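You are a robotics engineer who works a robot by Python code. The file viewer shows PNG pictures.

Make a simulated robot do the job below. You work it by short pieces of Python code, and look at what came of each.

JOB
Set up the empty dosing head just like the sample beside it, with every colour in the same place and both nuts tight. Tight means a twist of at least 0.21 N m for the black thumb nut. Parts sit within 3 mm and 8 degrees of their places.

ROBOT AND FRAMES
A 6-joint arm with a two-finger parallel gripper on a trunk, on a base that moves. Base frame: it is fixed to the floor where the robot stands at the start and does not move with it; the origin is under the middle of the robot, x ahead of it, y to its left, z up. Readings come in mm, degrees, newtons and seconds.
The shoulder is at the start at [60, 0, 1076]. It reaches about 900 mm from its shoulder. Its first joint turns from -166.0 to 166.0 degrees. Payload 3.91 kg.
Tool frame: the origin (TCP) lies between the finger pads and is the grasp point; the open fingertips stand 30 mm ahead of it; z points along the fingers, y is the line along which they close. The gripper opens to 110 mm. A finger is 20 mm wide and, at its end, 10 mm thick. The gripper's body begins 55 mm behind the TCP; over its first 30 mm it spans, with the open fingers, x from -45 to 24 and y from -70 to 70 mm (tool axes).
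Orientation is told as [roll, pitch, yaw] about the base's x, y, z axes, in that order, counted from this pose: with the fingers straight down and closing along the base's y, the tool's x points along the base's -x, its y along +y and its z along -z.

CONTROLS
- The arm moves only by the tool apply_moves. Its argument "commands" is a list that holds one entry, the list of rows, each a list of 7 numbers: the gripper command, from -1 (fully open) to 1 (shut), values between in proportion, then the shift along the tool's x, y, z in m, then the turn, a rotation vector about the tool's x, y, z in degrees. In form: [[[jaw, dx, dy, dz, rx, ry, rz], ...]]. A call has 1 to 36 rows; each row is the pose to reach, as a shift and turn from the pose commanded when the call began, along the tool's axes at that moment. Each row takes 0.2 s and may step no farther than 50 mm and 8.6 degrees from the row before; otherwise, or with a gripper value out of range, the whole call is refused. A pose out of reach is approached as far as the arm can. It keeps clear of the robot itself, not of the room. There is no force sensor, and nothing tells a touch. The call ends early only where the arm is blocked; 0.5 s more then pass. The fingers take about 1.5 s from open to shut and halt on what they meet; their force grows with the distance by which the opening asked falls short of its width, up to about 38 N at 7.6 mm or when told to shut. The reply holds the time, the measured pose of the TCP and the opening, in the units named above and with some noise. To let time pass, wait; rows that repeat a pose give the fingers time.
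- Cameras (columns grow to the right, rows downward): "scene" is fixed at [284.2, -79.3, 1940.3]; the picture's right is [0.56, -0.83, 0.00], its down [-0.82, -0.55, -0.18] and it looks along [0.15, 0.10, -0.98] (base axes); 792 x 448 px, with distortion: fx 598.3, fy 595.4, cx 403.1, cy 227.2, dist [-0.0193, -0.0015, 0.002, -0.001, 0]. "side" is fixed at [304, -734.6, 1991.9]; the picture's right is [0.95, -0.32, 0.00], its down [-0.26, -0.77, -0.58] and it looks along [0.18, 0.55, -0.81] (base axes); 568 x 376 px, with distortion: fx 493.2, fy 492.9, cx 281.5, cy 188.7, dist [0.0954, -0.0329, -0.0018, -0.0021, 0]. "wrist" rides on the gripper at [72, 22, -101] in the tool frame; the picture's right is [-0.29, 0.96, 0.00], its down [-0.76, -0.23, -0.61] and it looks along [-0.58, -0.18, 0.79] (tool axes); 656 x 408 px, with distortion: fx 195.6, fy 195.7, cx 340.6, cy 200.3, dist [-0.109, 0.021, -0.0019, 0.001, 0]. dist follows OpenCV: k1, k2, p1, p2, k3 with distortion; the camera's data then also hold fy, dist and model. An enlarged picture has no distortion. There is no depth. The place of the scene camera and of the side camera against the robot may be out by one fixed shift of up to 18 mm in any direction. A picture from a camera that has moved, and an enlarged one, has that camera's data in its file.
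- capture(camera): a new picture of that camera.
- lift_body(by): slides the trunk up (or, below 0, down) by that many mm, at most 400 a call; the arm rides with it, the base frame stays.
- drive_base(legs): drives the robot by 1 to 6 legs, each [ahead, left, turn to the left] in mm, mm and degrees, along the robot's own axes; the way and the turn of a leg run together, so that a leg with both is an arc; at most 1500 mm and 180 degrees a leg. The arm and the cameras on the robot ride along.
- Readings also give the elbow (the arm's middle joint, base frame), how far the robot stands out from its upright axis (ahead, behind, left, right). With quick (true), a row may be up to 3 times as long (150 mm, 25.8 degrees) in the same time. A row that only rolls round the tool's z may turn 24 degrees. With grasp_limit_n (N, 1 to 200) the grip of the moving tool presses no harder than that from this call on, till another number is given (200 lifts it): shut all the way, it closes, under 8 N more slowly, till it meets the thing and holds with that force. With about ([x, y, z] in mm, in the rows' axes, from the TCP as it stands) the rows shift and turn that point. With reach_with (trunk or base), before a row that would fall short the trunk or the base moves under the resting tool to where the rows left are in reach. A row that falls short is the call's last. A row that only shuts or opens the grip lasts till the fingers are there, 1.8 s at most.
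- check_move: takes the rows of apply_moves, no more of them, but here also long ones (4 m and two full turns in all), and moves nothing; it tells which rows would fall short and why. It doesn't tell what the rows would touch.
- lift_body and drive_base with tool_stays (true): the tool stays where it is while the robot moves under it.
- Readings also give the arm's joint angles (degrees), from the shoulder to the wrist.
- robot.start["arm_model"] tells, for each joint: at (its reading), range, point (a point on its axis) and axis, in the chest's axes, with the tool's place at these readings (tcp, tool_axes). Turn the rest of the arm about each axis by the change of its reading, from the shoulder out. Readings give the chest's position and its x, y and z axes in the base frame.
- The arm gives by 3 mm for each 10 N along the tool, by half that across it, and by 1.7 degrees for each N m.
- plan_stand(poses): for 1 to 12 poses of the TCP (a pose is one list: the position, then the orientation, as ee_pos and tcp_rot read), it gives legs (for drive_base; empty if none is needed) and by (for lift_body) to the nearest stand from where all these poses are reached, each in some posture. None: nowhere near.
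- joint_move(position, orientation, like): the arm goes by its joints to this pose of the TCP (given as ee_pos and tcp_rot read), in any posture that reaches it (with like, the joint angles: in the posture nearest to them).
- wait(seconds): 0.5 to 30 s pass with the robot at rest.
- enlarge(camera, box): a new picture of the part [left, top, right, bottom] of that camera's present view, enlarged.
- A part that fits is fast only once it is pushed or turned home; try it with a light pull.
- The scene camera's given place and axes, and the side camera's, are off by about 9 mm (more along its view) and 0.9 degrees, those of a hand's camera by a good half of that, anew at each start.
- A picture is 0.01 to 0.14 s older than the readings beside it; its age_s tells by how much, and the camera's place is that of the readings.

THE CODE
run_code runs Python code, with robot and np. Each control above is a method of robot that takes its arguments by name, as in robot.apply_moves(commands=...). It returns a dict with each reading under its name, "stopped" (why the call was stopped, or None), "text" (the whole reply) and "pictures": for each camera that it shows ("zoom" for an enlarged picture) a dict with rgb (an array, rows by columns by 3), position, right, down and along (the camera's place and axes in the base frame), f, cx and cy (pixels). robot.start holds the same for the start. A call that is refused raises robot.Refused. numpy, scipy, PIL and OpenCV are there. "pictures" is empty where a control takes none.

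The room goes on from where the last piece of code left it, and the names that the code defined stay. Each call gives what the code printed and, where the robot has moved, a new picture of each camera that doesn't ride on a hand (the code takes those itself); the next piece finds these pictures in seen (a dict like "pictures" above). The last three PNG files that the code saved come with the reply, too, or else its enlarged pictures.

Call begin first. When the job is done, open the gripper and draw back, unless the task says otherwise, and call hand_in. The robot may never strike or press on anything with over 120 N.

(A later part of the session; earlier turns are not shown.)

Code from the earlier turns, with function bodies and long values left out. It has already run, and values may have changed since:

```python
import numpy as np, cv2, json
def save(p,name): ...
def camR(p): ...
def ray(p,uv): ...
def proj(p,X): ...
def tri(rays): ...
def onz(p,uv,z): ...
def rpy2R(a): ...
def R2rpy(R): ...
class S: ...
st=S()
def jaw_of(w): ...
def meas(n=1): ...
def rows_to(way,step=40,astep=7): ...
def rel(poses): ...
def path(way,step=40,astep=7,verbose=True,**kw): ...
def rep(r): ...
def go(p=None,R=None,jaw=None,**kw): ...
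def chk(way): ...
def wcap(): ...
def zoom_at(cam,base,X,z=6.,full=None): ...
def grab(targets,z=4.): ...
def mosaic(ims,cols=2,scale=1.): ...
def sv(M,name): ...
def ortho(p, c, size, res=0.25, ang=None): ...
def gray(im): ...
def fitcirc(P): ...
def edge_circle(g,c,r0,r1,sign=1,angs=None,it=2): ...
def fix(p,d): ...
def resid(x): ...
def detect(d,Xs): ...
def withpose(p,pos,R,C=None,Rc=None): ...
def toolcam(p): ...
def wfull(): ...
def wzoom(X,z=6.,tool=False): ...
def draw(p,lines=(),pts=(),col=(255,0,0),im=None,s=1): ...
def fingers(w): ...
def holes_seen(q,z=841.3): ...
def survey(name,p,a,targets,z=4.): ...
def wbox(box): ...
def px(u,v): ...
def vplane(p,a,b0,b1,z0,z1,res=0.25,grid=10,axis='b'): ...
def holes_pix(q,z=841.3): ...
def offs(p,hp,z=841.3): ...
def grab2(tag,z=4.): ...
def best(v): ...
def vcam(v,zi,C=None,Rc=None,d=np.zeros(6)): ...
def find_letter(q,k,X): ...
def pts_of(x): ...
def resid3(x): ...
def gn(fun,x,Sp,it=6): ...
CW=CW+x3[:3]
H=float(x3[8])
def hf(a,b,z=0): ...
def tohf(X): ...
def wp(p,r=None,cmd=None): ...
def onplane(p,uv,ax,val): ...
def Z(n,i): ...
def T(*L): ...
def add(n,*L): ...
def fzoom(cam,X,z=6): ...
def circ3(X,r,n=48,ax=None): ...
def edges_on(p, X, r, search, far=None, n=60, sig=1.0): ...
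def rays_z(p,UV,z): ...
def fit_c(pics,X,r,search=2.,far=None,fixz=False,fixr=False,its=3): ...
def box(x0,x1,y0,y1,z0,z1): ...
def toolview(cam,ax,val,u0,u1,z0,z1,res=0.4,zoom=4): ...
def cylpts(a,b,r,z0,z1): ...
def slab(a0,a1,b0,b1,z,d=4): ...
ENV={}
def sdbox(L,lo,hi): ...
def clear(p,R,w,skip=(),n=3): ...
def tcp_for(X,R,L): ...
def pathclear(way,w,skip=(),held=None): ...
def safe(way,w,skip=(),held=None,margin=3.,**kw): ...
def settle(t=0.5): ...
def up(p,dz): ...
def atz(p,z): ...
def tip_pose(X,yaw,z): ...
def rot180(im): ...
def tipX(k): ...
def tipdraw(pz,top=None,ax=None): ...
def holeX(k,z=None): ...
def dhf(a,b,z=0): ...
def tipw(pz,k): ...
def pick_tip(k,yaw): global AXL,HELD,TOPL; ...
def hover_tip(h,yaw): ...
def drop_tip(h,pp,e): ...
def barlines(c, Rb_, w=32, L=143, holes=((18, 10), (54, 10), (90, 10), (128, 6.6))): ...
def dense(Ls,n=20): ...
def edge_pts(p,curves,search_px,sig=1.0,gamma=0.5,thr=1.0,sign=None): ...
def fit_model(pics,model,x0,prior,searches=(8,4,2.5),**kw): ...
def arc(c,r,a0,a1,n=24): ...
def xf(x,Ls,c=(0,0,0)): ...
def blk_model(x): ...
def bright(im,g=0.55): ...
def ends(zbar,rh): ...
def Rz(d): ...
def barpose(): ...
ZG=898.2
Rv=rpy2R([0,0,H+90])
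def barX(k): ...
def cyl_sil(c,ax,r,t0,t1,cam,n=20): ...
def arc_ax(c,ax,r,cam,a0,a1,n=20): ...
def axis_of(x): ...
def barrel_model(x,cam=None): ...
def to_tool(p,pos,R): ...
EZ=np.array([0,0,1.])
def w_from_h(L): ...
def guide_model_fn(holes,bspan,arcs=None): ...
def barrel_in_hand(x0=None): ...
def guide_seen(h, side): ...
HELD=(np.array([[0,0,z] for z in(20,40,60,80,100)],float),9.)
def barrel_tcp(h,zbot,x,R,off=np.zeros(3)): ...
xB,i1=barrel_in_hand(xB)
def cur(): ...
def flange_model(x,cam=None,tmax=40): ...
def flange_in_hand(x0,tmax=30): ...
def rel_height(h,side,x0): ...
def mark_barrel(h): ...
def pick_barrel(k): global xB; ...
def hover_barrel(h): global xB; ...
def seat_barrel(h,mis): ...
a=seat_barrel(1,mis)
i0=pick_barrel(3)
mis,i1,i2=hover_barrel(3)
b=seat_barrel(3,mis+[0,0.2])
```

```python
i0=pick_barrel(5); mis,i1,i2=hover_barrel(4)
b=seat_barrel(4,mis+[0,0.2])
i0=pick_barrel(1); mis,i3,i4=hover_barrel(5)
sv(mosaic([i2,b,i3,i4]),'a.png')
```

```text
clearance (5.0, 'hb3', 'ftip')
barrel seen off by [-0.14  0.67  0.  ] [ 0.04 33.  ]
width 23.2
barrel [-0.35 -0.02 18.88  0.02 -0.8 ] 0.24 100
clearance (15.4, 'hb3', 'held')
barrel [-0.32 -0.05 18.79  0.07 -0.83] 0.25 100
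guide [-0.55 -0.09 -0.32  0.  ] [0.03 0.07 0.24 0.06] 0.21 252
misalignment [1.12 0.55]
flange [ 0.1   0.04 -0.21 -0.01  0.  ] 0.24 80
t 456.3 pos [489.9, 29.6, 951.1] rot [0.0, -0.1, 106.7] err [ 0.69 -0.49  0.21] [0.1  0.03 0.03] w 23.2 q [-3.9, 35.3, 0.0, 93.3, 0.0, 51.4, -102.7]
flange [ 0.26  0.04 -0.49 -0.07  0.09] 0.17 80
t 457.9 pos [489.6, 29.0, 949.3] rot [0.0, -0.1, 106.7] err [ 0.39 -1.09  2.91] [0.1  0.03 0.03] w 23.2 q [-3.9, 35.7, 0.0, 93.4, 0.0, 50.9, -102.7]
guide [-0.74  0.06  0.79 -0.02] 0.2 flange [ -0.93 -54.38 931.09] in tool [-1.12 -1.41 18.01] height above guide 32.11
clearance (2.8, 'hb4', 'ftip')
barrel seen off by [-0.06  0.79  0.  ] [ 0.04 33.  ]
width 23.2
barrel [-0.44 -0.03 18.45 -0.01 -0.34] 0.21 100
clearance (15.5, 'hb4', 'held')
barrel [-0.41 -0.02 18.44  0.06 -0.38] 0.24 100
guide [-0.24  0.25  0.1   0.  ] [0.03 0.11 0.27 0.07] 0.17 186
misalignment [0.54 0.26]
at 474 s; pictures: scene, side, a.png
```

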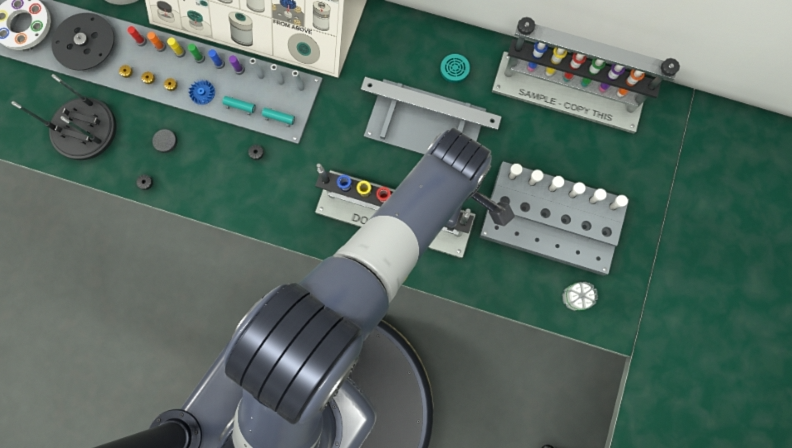

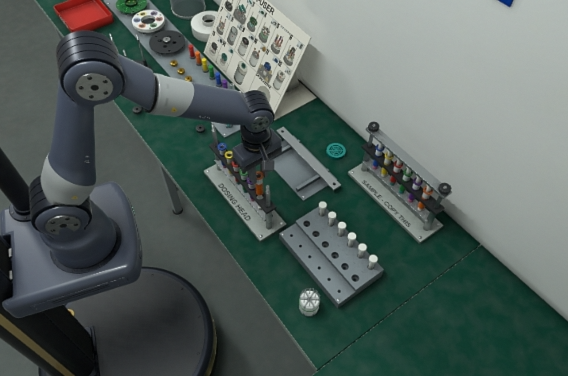

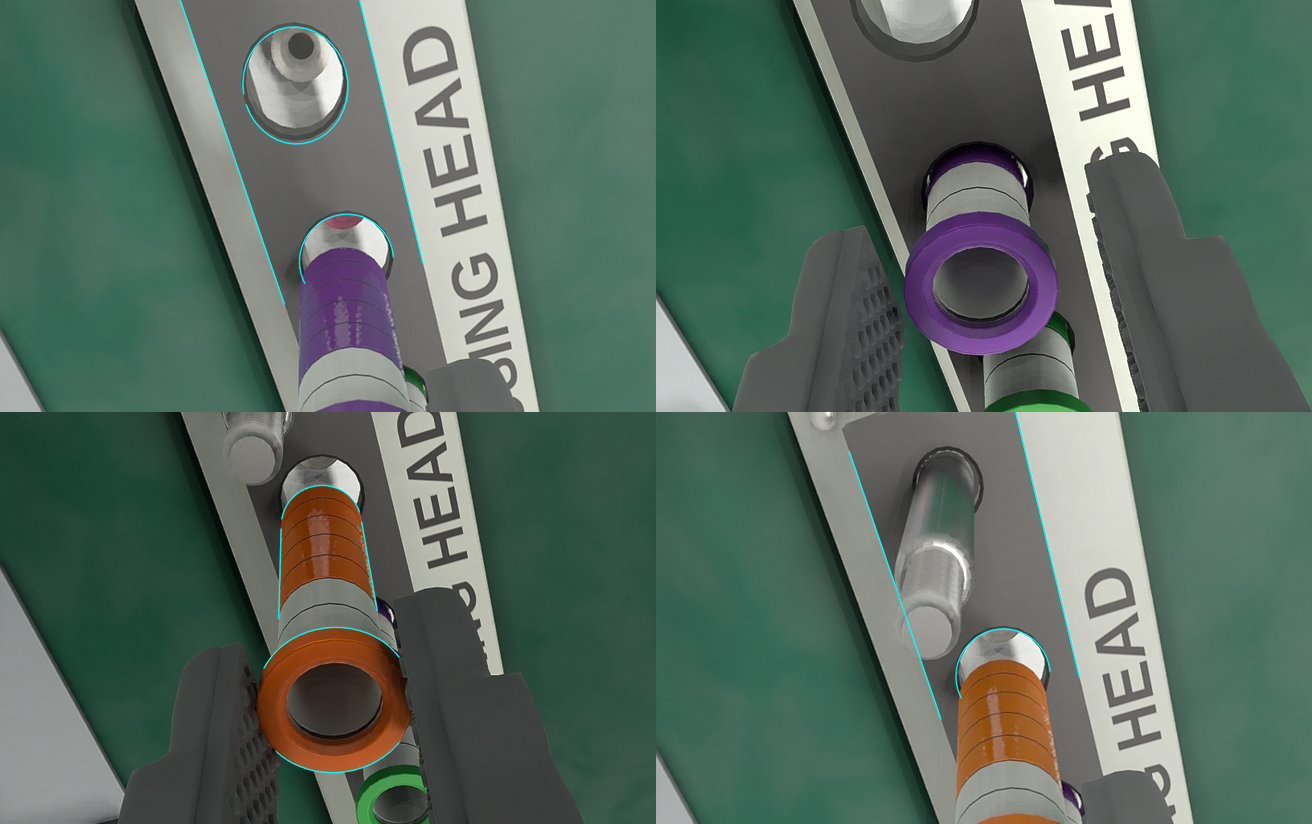

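```python
print(clear(atz(st.p,945),st.R,34))
b=seat_barrel(5,mis*np.array([0.6,1]))
def plX(k): return hf(132.4,-195.1-40*k,868.2)
safe([(up(st.p,20),st.R,jaw_of(34),6),(atz(st.p,1045),st.R)],34,margin=2.5)
for k in range(6): print(k,chk([(up(plX(k),18),Rv)]),'|',chk([(up(plX(k),120),Rv)]))
sv(mosaic([b,fzoom('side',hf(0,0,890),3.5)]),'a.png')
```

```text
[(16.5, 'postR', 'body'), (16.8, 'guide', 'ftip'), (17.0, 'hb4', 'fing')]
flange [ 0.03  0.01 -0.06  0.13 -0.02] 0.25 80
t 480.8 pos [500.7, -2.7, 950.9] rot [0.2, 0.0, 106.7] err [-0.07  0.96  0.36] [-0.06  0.19  0.03] w 23.2 q [0.6, 36.7, 0.0, 91.1, 0.1, 52.4, -107.3]
flange [ 0.12 -0.   -0.22  0.07  0.11] 0.16 80
t 482.4 pos [500.8, -4.7, 948.2] rot [0.1, 0.0, 106.7] err [ 0.03 -1.04  2.16] [-0.03  0.1   0.03] w 23.2 q [0.6, 37.0, 0.0, 91.2, 0.1, 51.9, -107.4]
guide [-0.33  0.   -0.18 -0.01] 0.22 flange [ -0.3  -89.65 929.86] in tool [-0.85 -0.49 18.84] height above guide 31.84
clearance (4.2, 'hb5', 'ftip')
t 486.3 pos [500.1, -4.0, 1045.7] rot [0.1, 0.1, 106.7] err [-0.67 -0.34  0.7 ] [-0.12  0.07  0.03] w 34.2 q [0.4, 27.9, 0.0, 85.6, 0.0, 66.7, -107.1]
0 every row is in reach | every row is in reach
1 every row is in reach | every row is in reach
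2 every row is in reach | every row is in reach
3 every row is in reach | every row is in reach
4 every row is in reach | every row is in reach
5 would fall short: row 1 (row 1: joint 3 at its end (1 is at the shoulder); short by 5.0 mm and 0.0 degrees; no clear posture reaches the last pose from here; it does with the base 100.0 mm ahead and 0.0 to the left; it does with the tool turned by [9.0, -29.0, 0.0] degrees about the base axes; with reach_with the robot looks for a place from which the rows are in reach) | would fall short: row 1 (row 1: joint 3 at its end (1 is at the shoulder); short by 17.0 mm and 0.0 degrees; no clear posture reaches the last pose from here; it does with the base 100.0 mm ahead and 0.0 to the left; it does with the tool turned by [9.0, -29.0, 0.0] degrees about the base axes; with reach_with the robot looks for a place from which the rows are in reach)
at 486 s; pictures: scene, side, a.png
```

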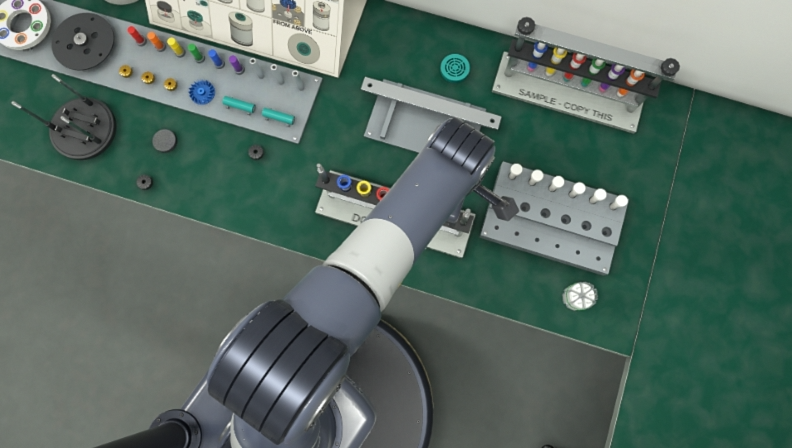

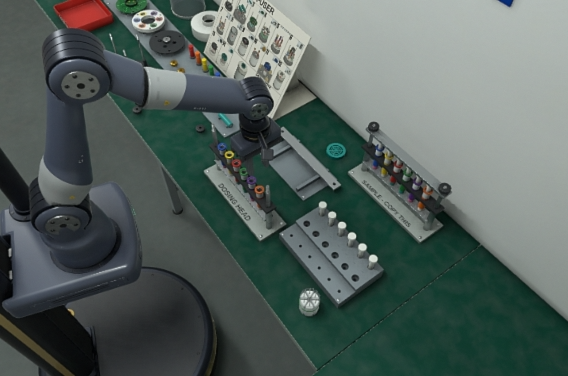

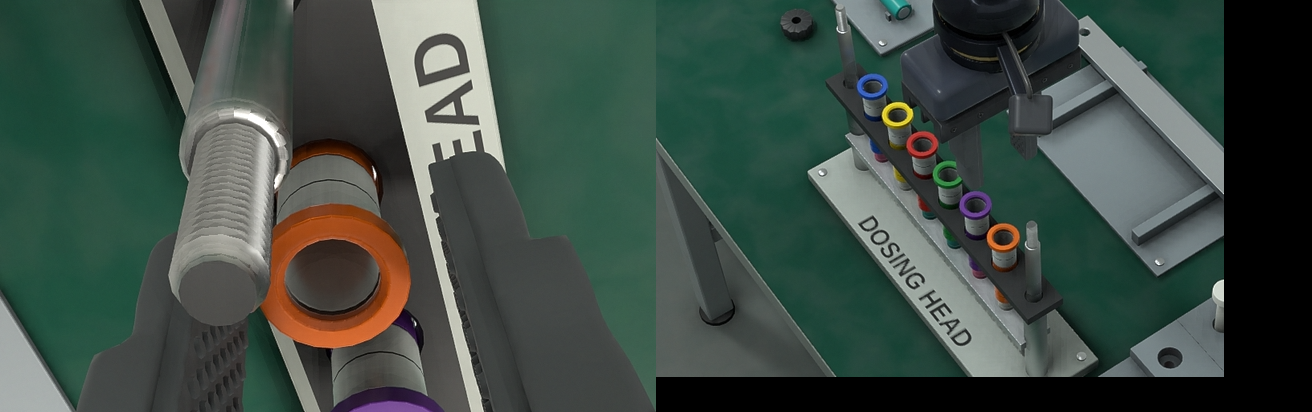

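```python
def pick_pl(k,R=None,L=(0,0,18.),lift=100):
    R=Rv if R is None else R
    X=plX(k); p=tcp_for(X,R,L); zt=1045
    safe([(up(st.p,20),st.R,jaw_of(31),6),(atz(st.p,zt),st.R),(hf(80,-200,zt),R),(up(p,80),R),(up(p,18),R)],31,margin=2.5,verbose=False)
    settle(); pz=wzoom(X,5); o=fit_c([pz],X,10.5,1.5,1,fixz=True,fixr=True); e=o[0]-X; print('plunger seen off by',tohf(o[0])-tohf(X),np.round(o[2:],2))
    if np.linalg.norm(e)>1.8: sv(pz,'a.png'); raise RuntimeError('look')
    p=p+0.7*e
    go(p,step=4,verbose=False); go(jaw=1,grasp_limit_n=15,verbose=False); r=settle(); print('width',r['gripper_width']); assert 19.3<r['gripper_width']<21.5
    go(up(p,40),step=5,verbose=False); go(up(p,lift),step=15,verbose=False); del ENV['pl%d'%k]; settle()
    return draw(pz,[circ3(o[0],10.5)],col=(0,255,255))
i0=pick_pl(0,lift=130)
b=toolcam(wzoom([0,0,45],4.5,tool=True)); sd_=fzoom('side',up(st.p,-60),8)
sv(mosaic([i0,b,sd_]),'a.png')
```

```text
clearance (8.4, 'pl0', 'ftip')
plunger seen off by [-0.97  0.47 -0.  ] [ 0.05 33.  ]
width 19.6
at 497 s; pictures: scene, side, a.png
```

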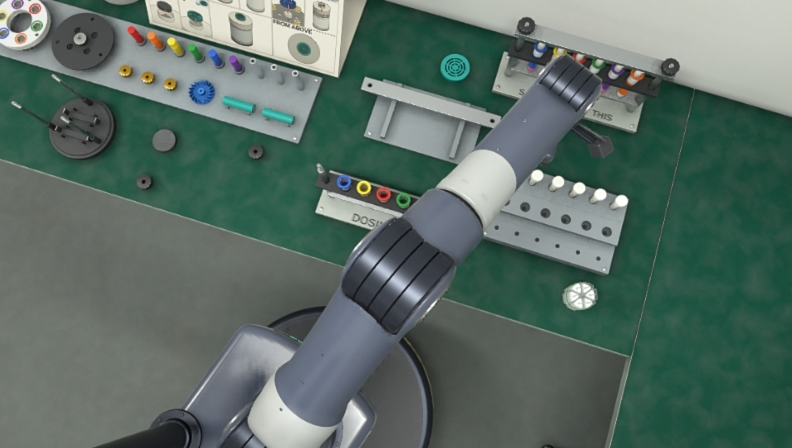

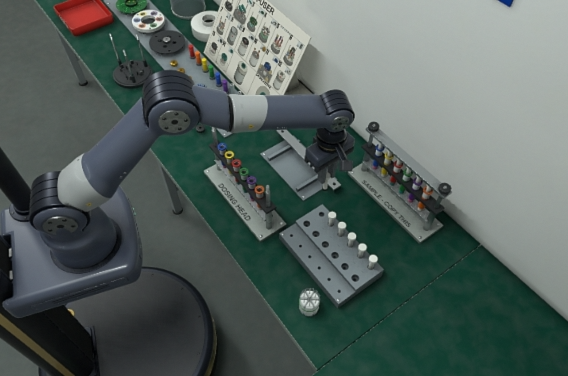

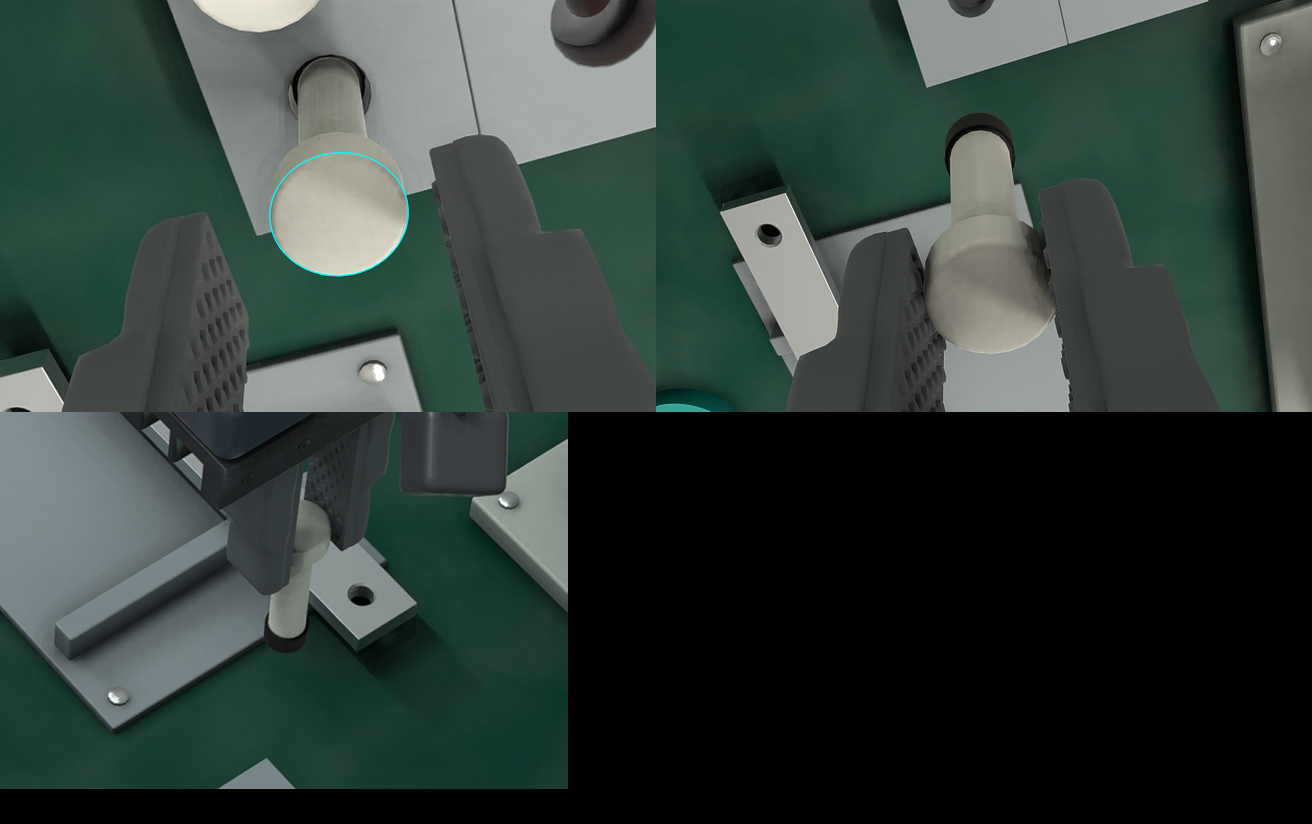

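```python
def pl_model(x,cam=None,ax0=np.eye(3)):
    cam=CW if cam is None else cam
    c=x[:3];ax=ax0@axis_of(x); L,rs,rh=x[5:8]
    return [arc_ax(c,ax,rh,cam,125,235),arc_ax(c+L*ax,ax,rs,cam,-80,80,30)]+cyl_sil(c,ax,6,26,L-12,cam)+[arc_ax(c+8*ax,ax,rh,cam,-60,60,10)]
sdt=to_tool(sd_,*cur())
xs,sd,e,n=fit_model([sdt],lambda x:pl_model(x,sdt['position']),[0,0,18,0,0,59,7,10.4],[2,2,1,.3,.3,5,.5,.1],searches=(8,4,2)); print('side',xs,sd,e,n)
xw,sd,e,n=fit_model([b],pl_model,[0,0,18,0,0,59,7,10.4],[1,1,.5,.3,1,5,.5,.3],searches=(8,4,2)); print('wrist',xw,sd,e,n)
sv(mosaic([draw(sdt,pl_model(xs,sdt['position']),col=(0,255,255),im=bright(sdt['rgb'],.7)),draw(b,pl_model(xw),col=(0,255,255),im=bright(b['rgb'],.7))],2,1.3),'a.png')
```

```text
side [-0.62 -0.88 17.85  0.08 -0.09 58.49  6.82 10.38] [0.55 0.54 0.93 0.27 0.27 0.66 0.25 0.09] 0.17995642428265268 79
wrist [-0.4   0.02 17.96  0.03 -0.59 59.03  7.06 10.3 ] [0.27 0.12 0.43 0.29 0.16 0.82 0.14 0.08] 0.17282932646864618 100
at 497 s; pictures: a.png
```

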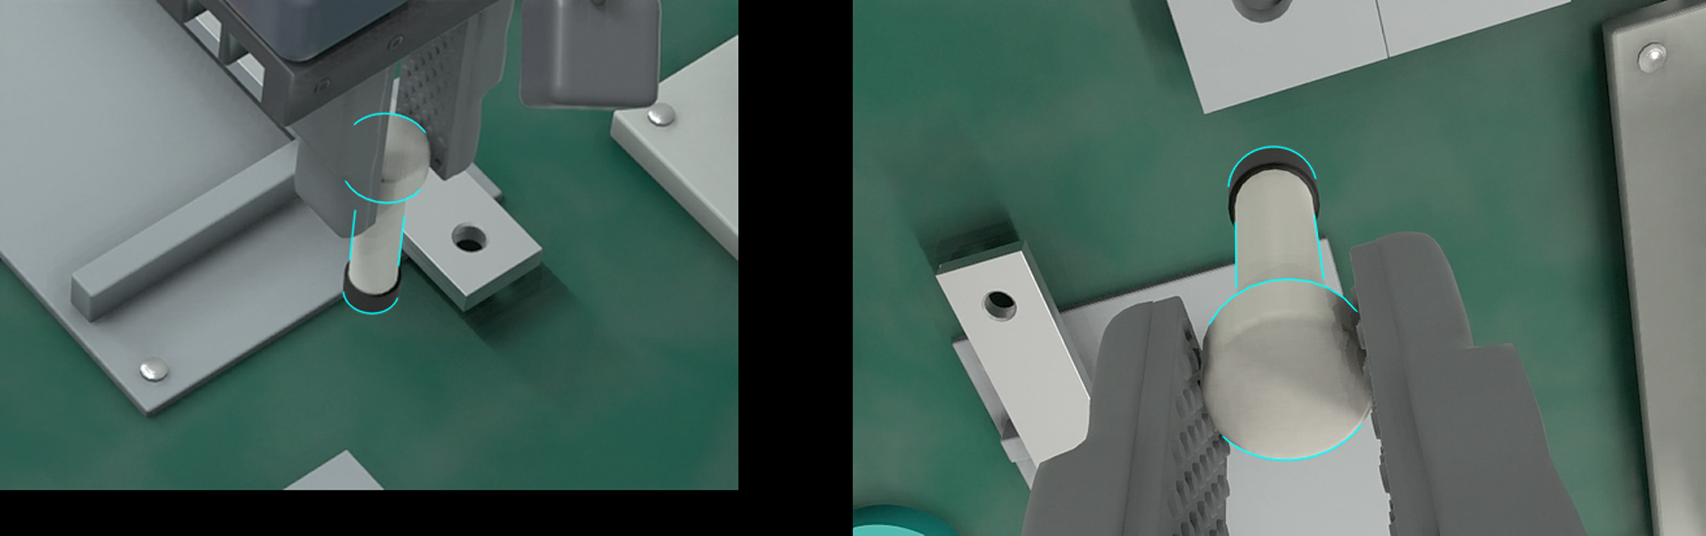

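```python
ZF=930.1; PL=[59.,7.,10.3]
def pl_in_hand(x0,ax0=np.eye(3)):
    b=toolcam(wzoom(x0[:3]+ax0@[0,0,25],5,tool=True))
    m=lambda x: pl_model(x,None,ax0)
    x,sd,e,n=fit_model([b],m,np.r_[x0[:5],PL],[1,1,.5,3,3,.02,.02,.02],searches=(10,5,3,2)); print('plunger',x[:5],round(e,2),n)
    return x,draw(b,m(x),col=(0,255,255),im=bright(b['rgb'],.7))
def flange_seen(h):
    X=hf(0,90-36*h,ZF); pz=wzoom(X,6); cam=pz['position']; ax=-EZ
    m=lambda x:[arc_ax(X+x+4*ax,ax,12,cam,-75,75,40),arc_ax(X+x,ax,12,cam,95,130,10),arc_ax(X+x,ax,12,cam,230,265,10)]
    x,sd,e,n=fit_model([pz],m,[0,0,0],[2,2,.25],searches=(10,5,2)); print('flange seen',tohf(X+x)-tohf(X),round(e,2),n)
    return X+x,draw(pz,m(x),col=(0,255,255),im=bright(pz['rgb'],.7))
def pl_end(x,ax0): return x[:3]+ax0@axis_of(x)*59
def hover_pl(h,x,R,ax0=np.eye(3)):
    global HELD
    HELD=(np.array([x[:3]+ax0@[0,0,z] for z in(0,15,30,45,55)],float),7.)
    p=hf(0,90-36*h,ZF+8)-R@pl_end(x,ax0); zt=1090
    safe([(hf(60,-200,zt),st.R),(atz(p,zt),R),(up(p,20),R),(p,R,None,5)],20,held=HELD,skip=('guide',),margin=2.,verbose=False)
    settle(); x,i1=pl_in_hand(x,ax0); F,i2=flange_seen(h)
    tp,tR=cur(); mis=(tohf(tp+tR@pl_end(x,ax0))-tohf(F))[:2]; print('misalignment',mis,'lean',np.degrees(tR@ax0@axis_of(x))[:2])
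    return x,mis,i1,i2
xP,mis,i1,i2=hover_pl(0,xw,Rv)
sv(mosaic([i1,i2],2,1.2),'a.png')
```

```text
clearance (6.1, 'hb0', 'held')
plunger [-0.4   0.09 17.89  0.38 -0.6 ] 0.15 100
flange seen [-0.51 -0.2  -0.08] 0.27 60
misalignment [ 0.73 -0.52] lean [ 0.69 -0.19]
at 501 s; pictures: scene, side, a.png
```

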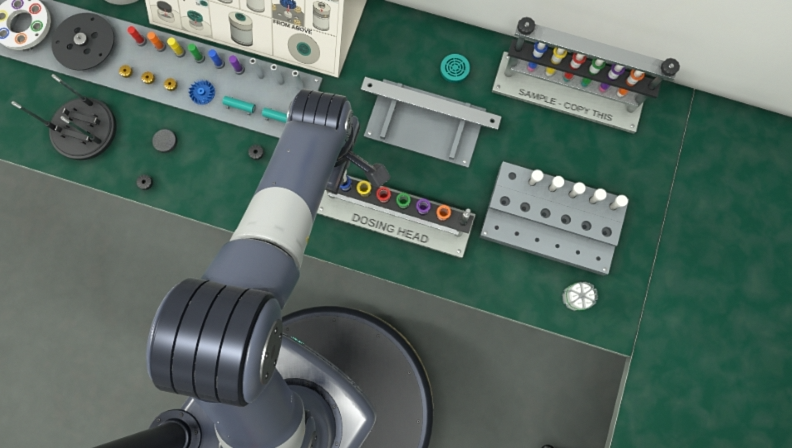

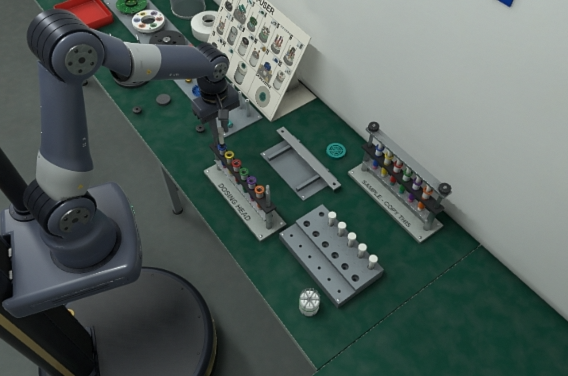

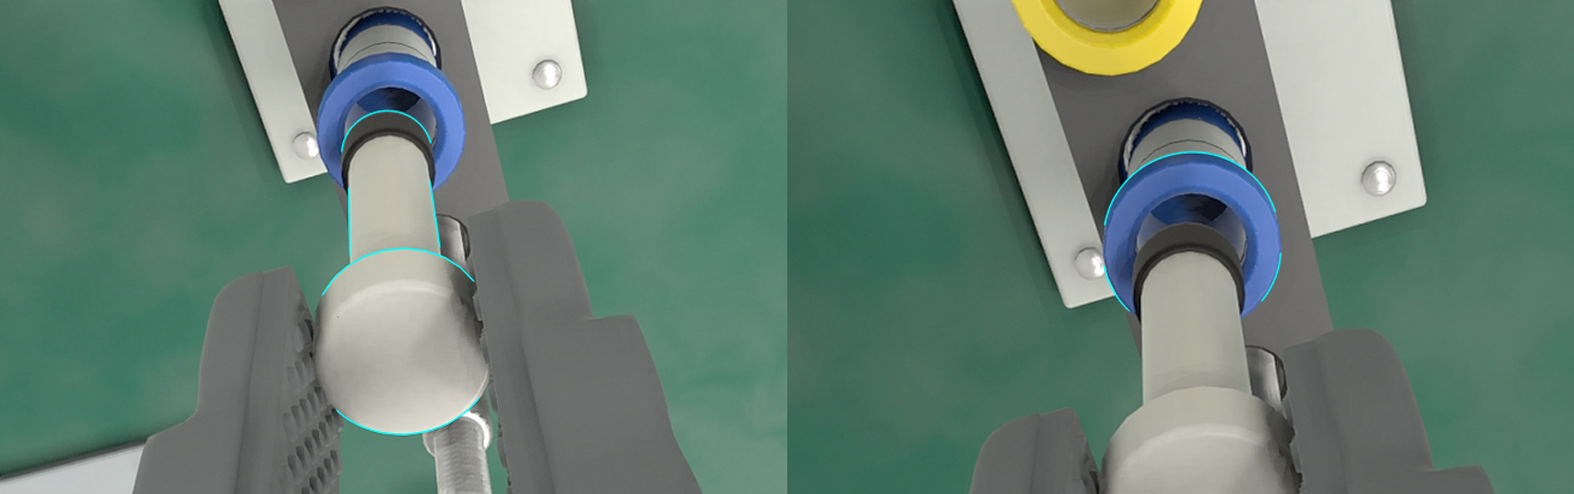

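```python
def pl_height(h,x0,ax0=np.eye(3)):
    # head top and flange in the tool frame, sharing one axis
    b=toolcam(wzoom(x0[:3]+ax0@[0,0,15],6,tool=True)); tp,tR=cur(); ax=tR.T@-EZ
    mh=lambda x:[arc_ax(x,ax,10.3,CW,120,240),arc_ax(x+8*ax,ax,10.3,CW,-50,50,10)]
    xh,sd,e,n=fit_model([b],mh,x0[:3],[.15,1,3],searches=(12,5,2))
    f0=tR.T@(hf(0,90-36*h,ZF)-tp)
    mf=lambda x:[arc_ax(x+4*ax,ax,12,CW,-55,55,40)]
    q=xh+ax*((f0-xh)@ax)
    xf_,sd2,e2,n2=fit_model([b],mf,q,[.1,1,3],searches=(12,5,2))
    print('head in tool',xh-x0[:3],'above flange',round((xf_-xh)@ax,2),'head z',round((tp+tR@xh)[2],2))
    return xh,(xf_-xh)@ax,draw(b,mh(xh)+mf(xf_),col=(0,255,255))
h=0; p=st.p-dhf(*mis)
go(up(p,-4),step=2,verbose=False); go(up(p,-14),step=1.5); settle(); _,_,i1=pl_height(h,xP)
zf=962.1+xP[2]
go(atz(p,zf+3),step=2.5); settle(); _,_,i2=pl_height(h,xP)
go(atz(p,zf),step=1); settle(); _,_,i3=pl_height(h,xP)
sv(mosaic([i1,i2,i3]),'a.png')
```

```text
t 504.0 pos [447.3, 169.7, 1002.1] rot [0.1, 0.0, 106.7] err [-1.1   0.24  1.05] [-0.03  0.1   0.03] w 19.6 q [-23.5, 29.1, 0.0, 92.3, 0.1, 58.5, -83.3]
head in tool [-0.01  0.03  0.15] above flange 54.88 head z 983.24
t 506.4 pos [448.8, 169.5, 982.1] rot [0.1, 0.0, 106.7] err [ 0.4   0.04 -0.89] [-0.03  0.1   0.03] w 19.6 q [-23.4, 31.1, 0.0, 93.3, 0.2, 55.6, -83.4]
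head in tool [-0.01  0.01  0.14] above flange 35.76 head z 964.79
t 507.7 pos [447.4, 169.8, 981.0] rot [0.1, 0.0, 106.7] err [-1.    0.34  1.01] [-0.03  0.1   0.03] w 19.6 q [-23.5, 31.3, 0.0, 93.5, 0.1, 55.2, -83.3]
head in tool [-0.01  0.01  0.14] above flange 33.07 head z 962.28
at 508 s; pictures: scene, side, a.png
```

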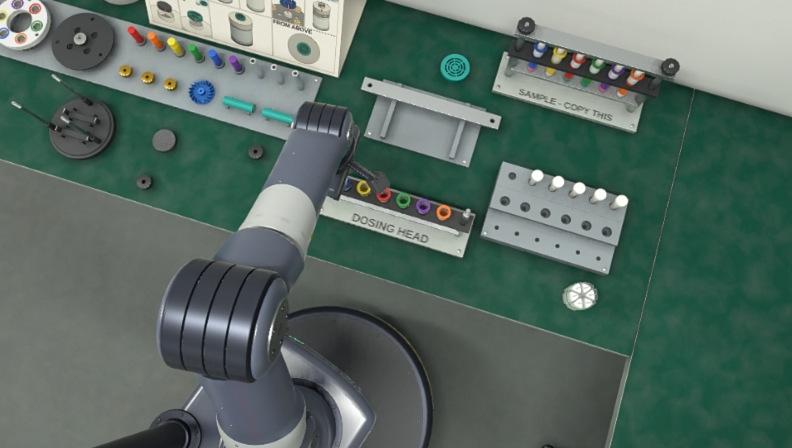

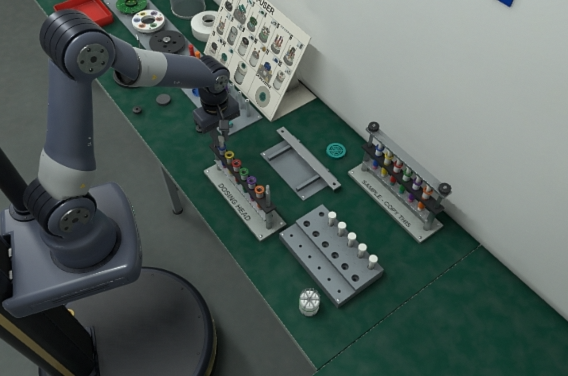

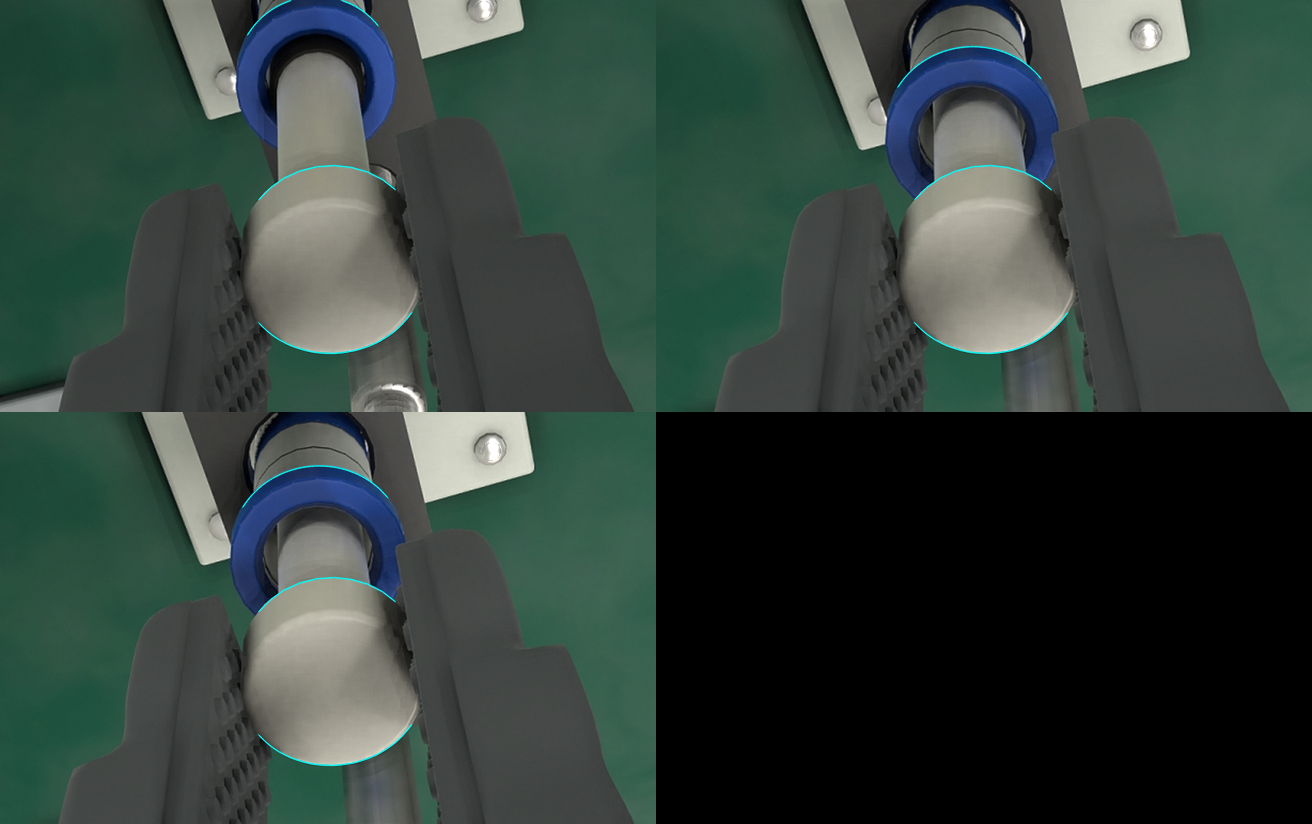

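```python
go(atz(p,zf-1),step=1); settle(); _,_,i1=pl_height(h,xP)
go(atz(p,zf-1.8),step=1); settle(); _,_,i2=pl_height(h,xP)
go(atz(p,zf-0.8),step=1);go(jaw=jaw_of(31)); settle(); _,_,i3=pl_height(h,xP)
def mark_pl(h): ENV['hp%d'%h]=np.vstack([cylpts(0,90-36*h,6,930,954),cylpts(0,90-36*h,10.5,954,962.2)])
mark_pl(0)
sv(mosaic([i2,i3]),'a.png')
```

```text
t 508.9 pos [446.5, 169.6, 980.6] rot [0.0, 0.0, 106.7] err [-1.9   0.14  1.61] [0.   0.   0.03] w 19.6 q [-23.4, 31.4, 0.0, 93.5, 0.2, 55.1, -83.4]
head in tool [-0.01  0.    0.14] above flange 32.79 head z 961.52
t 509.7 pos [446.3, 170.0, 980.6] rot [0.0, 0.0, 106.7] err [-2.1   0.54  2.41] [0.   0.   0.03] w 19.6 q [-23.5, 31.4, 0.0, 93.5, 0.1, 55.0, -83.3]
head in tool [-0.01 -0.    0.15] above flange 32.82 head z 960.99
t 510.6 pos [446.0, 170.1, 980.6] rot [0.0, 0.1, 106.7] err [-2.4   0.64  1.41] [-0.1  -0.03  0.03] w 19.6 q [-23.5, 31.3, 0.0, 93.6, 0.1, 55.1, -83.2]
t 511.2 pos [448.1, 169.3, 978.3] rot [0.1, 0.1, 106.7] err [-0.3  -0.16 -0.89] [-0.12  0.07  0.03] w 30.4 q [-23.5, 31.4, 0.0, 93.6, 0.0, 55.0, -83.2]
head in tool [ 0.03 -0.96 -0.14] above flange 32.42 head z 961.17
at 512 s; pictures: scene, side, a.png
```

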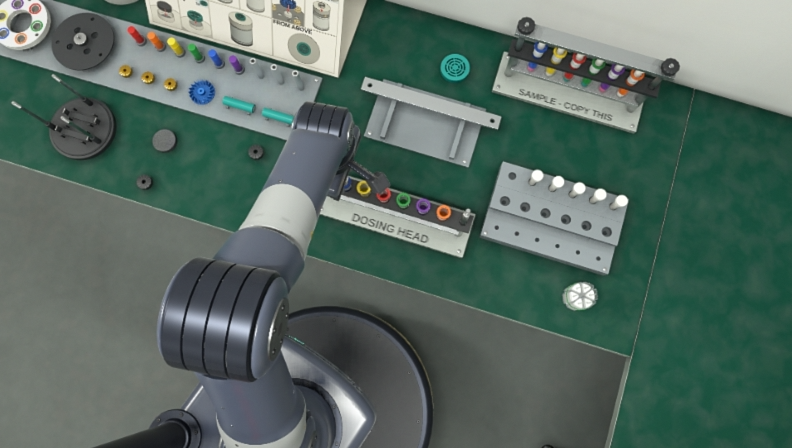

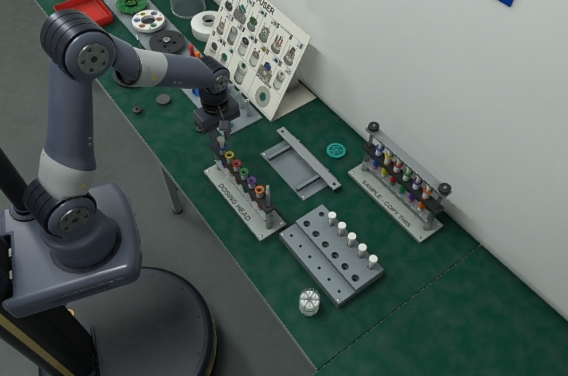

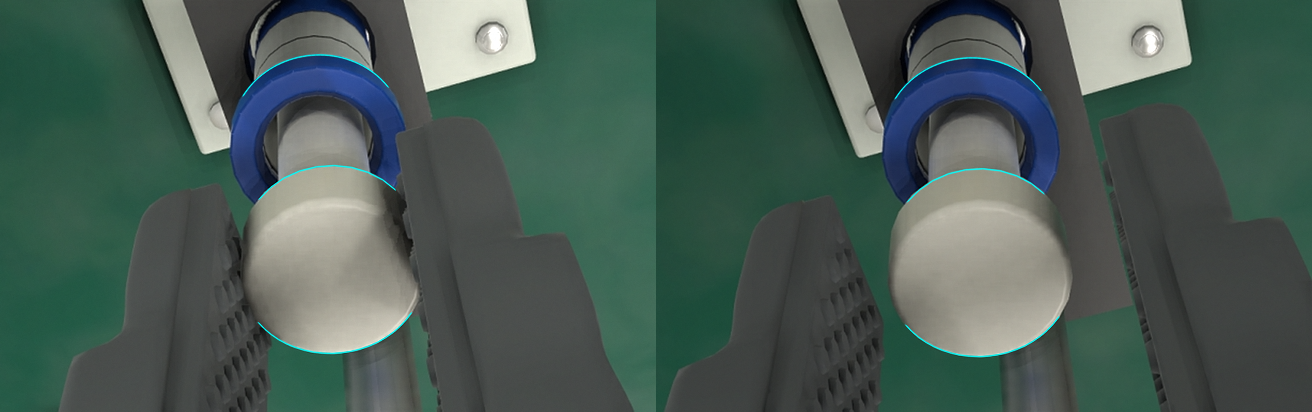

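```python
def seat_pl(h,x,mis,ax0=np.eye(3)):
    assert np.linalg.norm(mis)<2.2
    p=st.p-dhf(*mis); zf=962.1-(st.R@x[:3])[2]
    go(up(p,-4),step=2,verbose=False); go(up(p,-14),step=1.5,verbose=False); settle(); xh,d,i1=pl_height(h,x,ax0)
    if not(np.linalg.norm(xh-x[:3])<1.2 and d<57.5): sv(i1,'a.png'); raise RuntimeError('look')
    go(atz(p,zf+3),step=2.5,verbose=False); go(atz(p,zf-1),step=1); settle(); xh,d,i2=pl_height(h,x,ax0)
    if not(np.linalg.norm(xh-x[:3])<1.2 and d<35): sv(i2,'a.png'); raise RuntimeError('look')
    go(jaw=jaw_of(31),verbose=False); settle(); _,_,i3=pl_height(h,x,ax0); mark_pl(h); return i3
ims=[]
for k in(1,2):
    pick_pl(k); xP,_=pl_in_hand(np.array([0,0,18,0,0.])); xP,mis,i1,i2=hover_pl(k,xP,Rv); ims+=[i2,seat_pl(k,xP,mis)]
sv(mosaic(ims),'a.png')
```

```text
clearance (3.7, 'hp0', 'ftip')
plunger seen off by [ 0.21  0.13 -0.  ] [ 0.07 33.  ]
width 19.5
plunger [-0.48 -0.06 17.63 -0.12  0.29] 0.16 99
clearance (6.2, 'hb1', 'held')
plunger [-0.39 -0.06 17.54 -0.23  0.28] 0.27 100
flange seen [-0.47 -0.22 -0.05] 0.32 60
misalignment [0.01 0.05] lean [-0.28 -0.05]
head in tool [-0.01  0.08 -0.04] above flange 53.89 head z 983.22
t 533.3 pos [458.8, 135.1, 979.1] rot [0.0, 0.2, 106.7] err [-1.62  0.45  0.46] [-0.19 -0.06  0.03] w 19.5 q [-18.6, 31.3, 0.0, 93.7, -0.1, 55.0, -88.0]
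head in tool [ 0.01  0.1  -0.07] above flange 30.58 head z 961.33
head in tool [ 0.05  0.99 -0.28] above flange 30.99 head z 961.47
clearance (4.9, 'hp1', 'ftip')
plunger seen off by [-0.23  0.05 -0.  ] [ 0.07 33.  ]
width 19.9
plunger [-0.86  0.1  17.97  0.65 -0.47] 0.11 99
clearance (6.0, 'hb2', 'held')
plunger [-0.96  0.06 18.13  0.83 -0.41] 0.21 100
flange seen [-0.94  0.05 -0.04] 0.23 60
misalignment [0.69 0.33] lean [ 0.54 -0.7 ]
head in tool [-0.03  0.    0.15] above flange 54.27 head z 982.77
t 557.0 pos [468.5, 99.1, 980.0] rot [0.1, 0.0, 106.6] err [-0.97 -0.82  0.77] [-0.03  0.1  -0.07] w 19.9 q [-13.6, 31.1, 0.0, 93.9, 0.1, 55.1, -93.1]
head in tool [-0.03  0.01  0.15] above flange 32.89 head z 961.22
head in tool [ 0.04 -0.9   1.31] above flange 32.41 head z 959.67
at 559 s; pictures: scene, side, a.png
```

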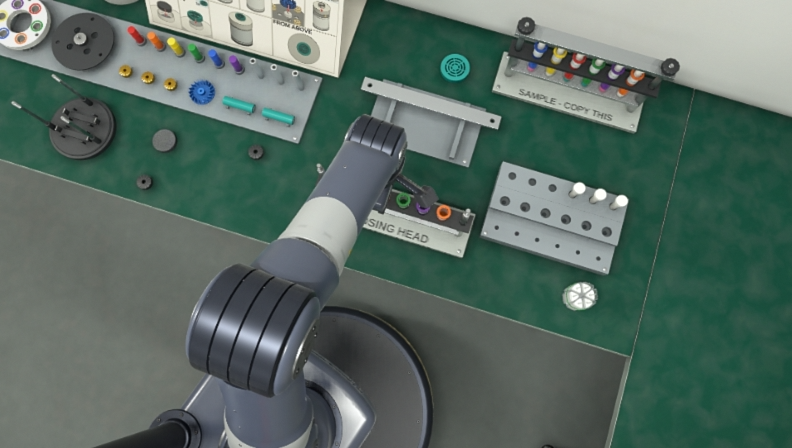

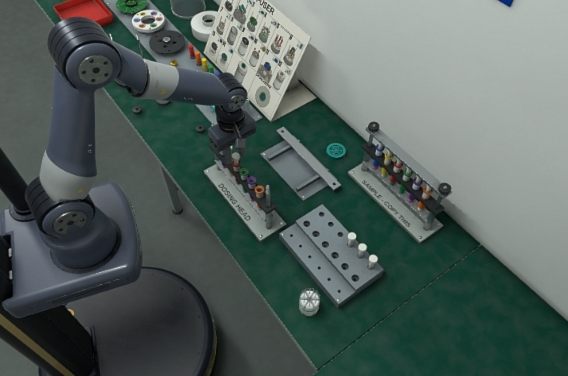

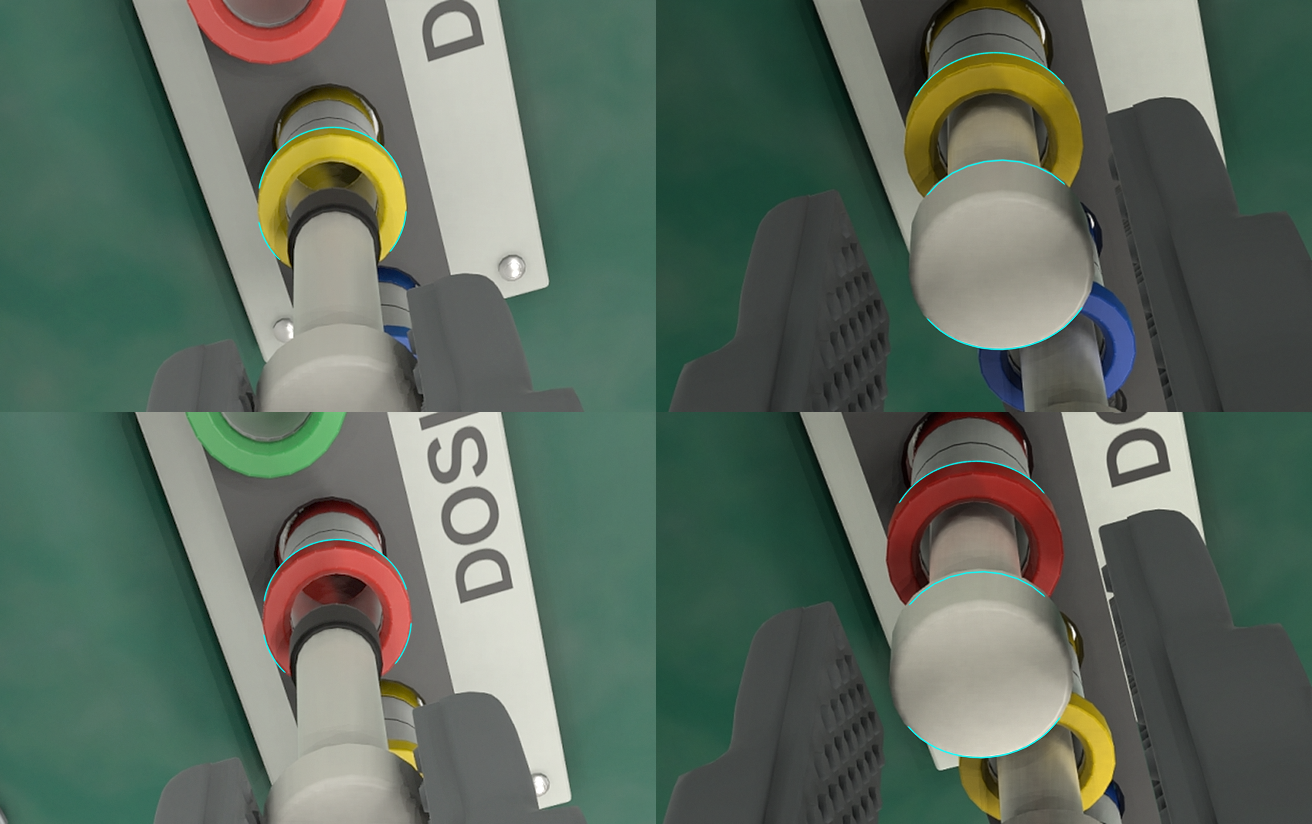

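```python
ims=[]
k=3; pick_pl(k); xP,_=pl_in_hand(np.array([0,0,18,0,0.])); xP,mis,i1,i2=hover_pl(k,xP,Rv); ims+=[i2,seat_pl(k,xP,mis)]
Rt=rpy2R([0,-15,H-20]); AX=Rt.T@rpy2R([0,0,H-20]); Lp=np.array([-1.5,0,18.]); Rt2=rpy2R([0,-15,H+90])
for k in(4,5):
    p=tcp_for(plX(k),Rt,Lp); print(chk([(p,Rt),(up(p,100),Rt)]),clear(p,Rt,31,('pl%d'%k,)))
k=4; pick_pl(k,Rt,Lp); xP,i0=pl_in_hand(np.r_[Lp,0,0.],AX); xP,mis,i1,i2=hover_pl(k,xP,Rt2,AX); ims+=[i1,i2]
sv(mosaic(ims),'a.png')
```

```text
clearance (3.9, 'hp2', 'ftip')
plunger seen off by [-0.14 -0.17 -0.  ] [ 0.07 33.  ]
width 19.6
plunger [-0.42 -0.   17.69 -0.03 -0.  ] 0.13 99
clearance (6.3, 'hb3', 'held')
plunger [-0.38 -0.01 17.66  0.1   0.04] 0.19 99
flange seen [-0.28  0.14 -0.07] 0.32 60
misalignment [-0.1  -0.52] lean [-0.08 -0.23]
head in tool [ 0.    0.05 -0.01] above flange 52.63 head z 983.07
t 580.1 pos [480.2, 66.8, 979.3] rot [0.1, 0.1, 106.7] err [-0.55  0.47  0.54] [-0.12  0.07  0.03] w 19.6 q [-9.0, 31.8, 0.0, 92.9, -0.1, 55.4, -97.7]
head in tool [ 0.    0.05 -0.05] above flange 32.17 head z 961.34
head in tool [0.04 0.03 0.17] above flange 32.54 head z 961.08
every row is in reach [(1.9, 'pl5', 'ftip'), (35.6, 'rack', 'ftip'), (116.4, 'thing', 'cam')]
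every row is in reach [(1.9, 'pl4', 'ftip'), (35.6, 'rack', 'ftip'), (104.6, 'thing', 'cam')]
clearance (5.0, 'hp3', 'ftip')
plunger seen off by [ 0.08  0.13 -0.  ] [ 0.06 33.  ]
width 19.3
Traceback (most recent call last):
  File "code63", line 7, in <module>
    k=4; pick_pl(k,Rt,Lp); xP,i0=pl_in_hand(np.r_[Lp,0,0.],AX); xP,mis,i1,i2=hover_pl(k,xP,Rt2,AX); ims+=[i1,i2]
         ~~~~~~~^^^^^^^^^
  File "code57", line 9, in pick_pl
    go(p,step=4,verbose=False); go(jaw=1,grasp_limit_n=15,verbose=False); r=settle(); print('width',r['gripper_width']); assert 19.3<r['gripper_width']<21.5
                                                                                                                                ^^^^^^^^^^^^^^^^^^^^^^^^^^^^
AssertionError
at 591 s; pictures: scene, side, 1016_zoom.png, 1019_zoom.png, 1024_zoom.png
```

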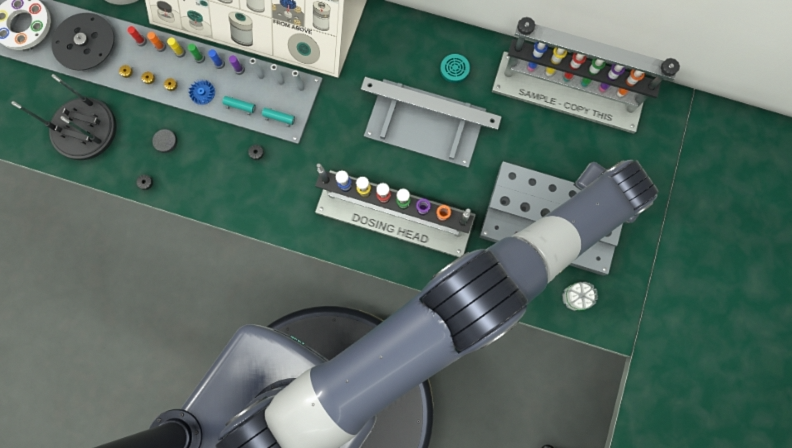

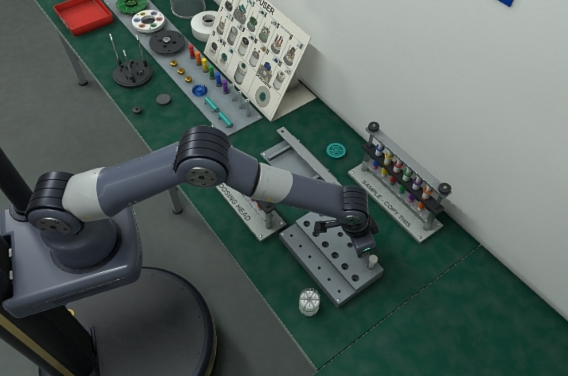

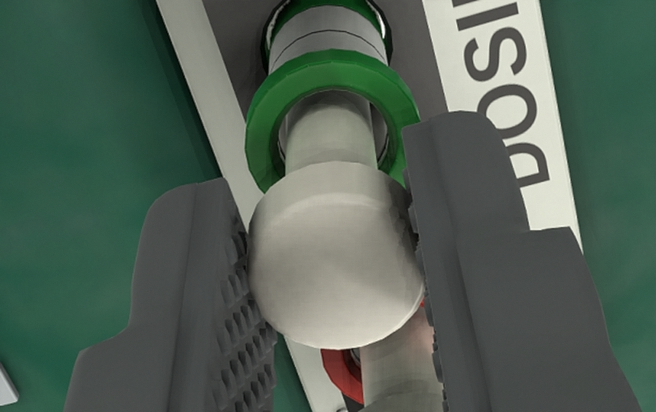

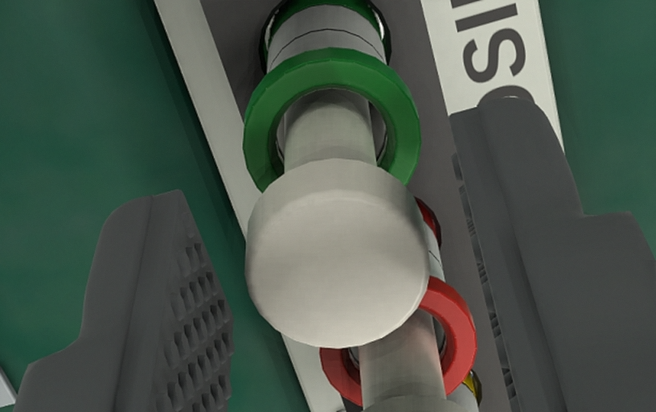

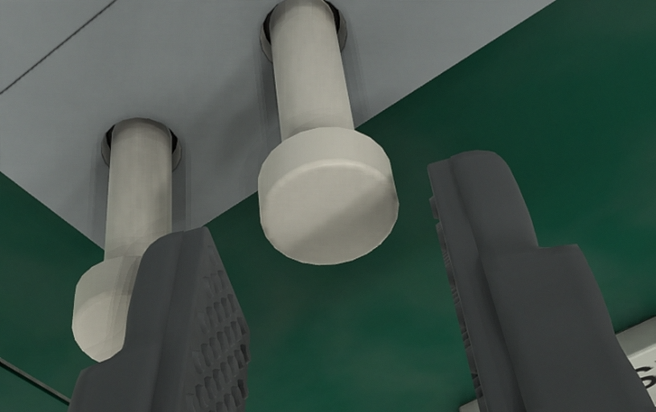

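```python
a=wzoom([0,0,25],4,tool=True)
p=st.p.copy(); go(up(p,40),step=5,verbose=False); go(up(p,100),step=15); del ENV['pl4']; settle()
xP,i0=pl_in_hand(np.r_[Lp,0,0.],AX); xP,mis,i1,i2=hover_pl(4,xP,Rt2,AX)
sv(mosaic([a,i0,i1,i2]),'a.png')
```

```text
t 595.0 pos [698.6, -218.5, 986.4] rot [0.1, -14.8, -3.3] err [ 0.44 -0.24  1.2 ] [0.11 0.19 0.05] w 19.3 q [20.2, 60.0, 0.0, 41.8, 4.8, 64.0, -18.5]
plunger [-1.26 -0.01 18.06 -0.37  0.2 ] 0.15 100
clearance (6.1, 'hb4', 'held')
plunger [-1.26 -0.02 18.16 -0.46  0.16] 0.21 100
flange seen [-0.08  0.03 -0.05] 0.3 60
misalignment [-0.13  0.07] lean [-0.44  0.24]
at 602 s; pictures: scene, side, a.png
```

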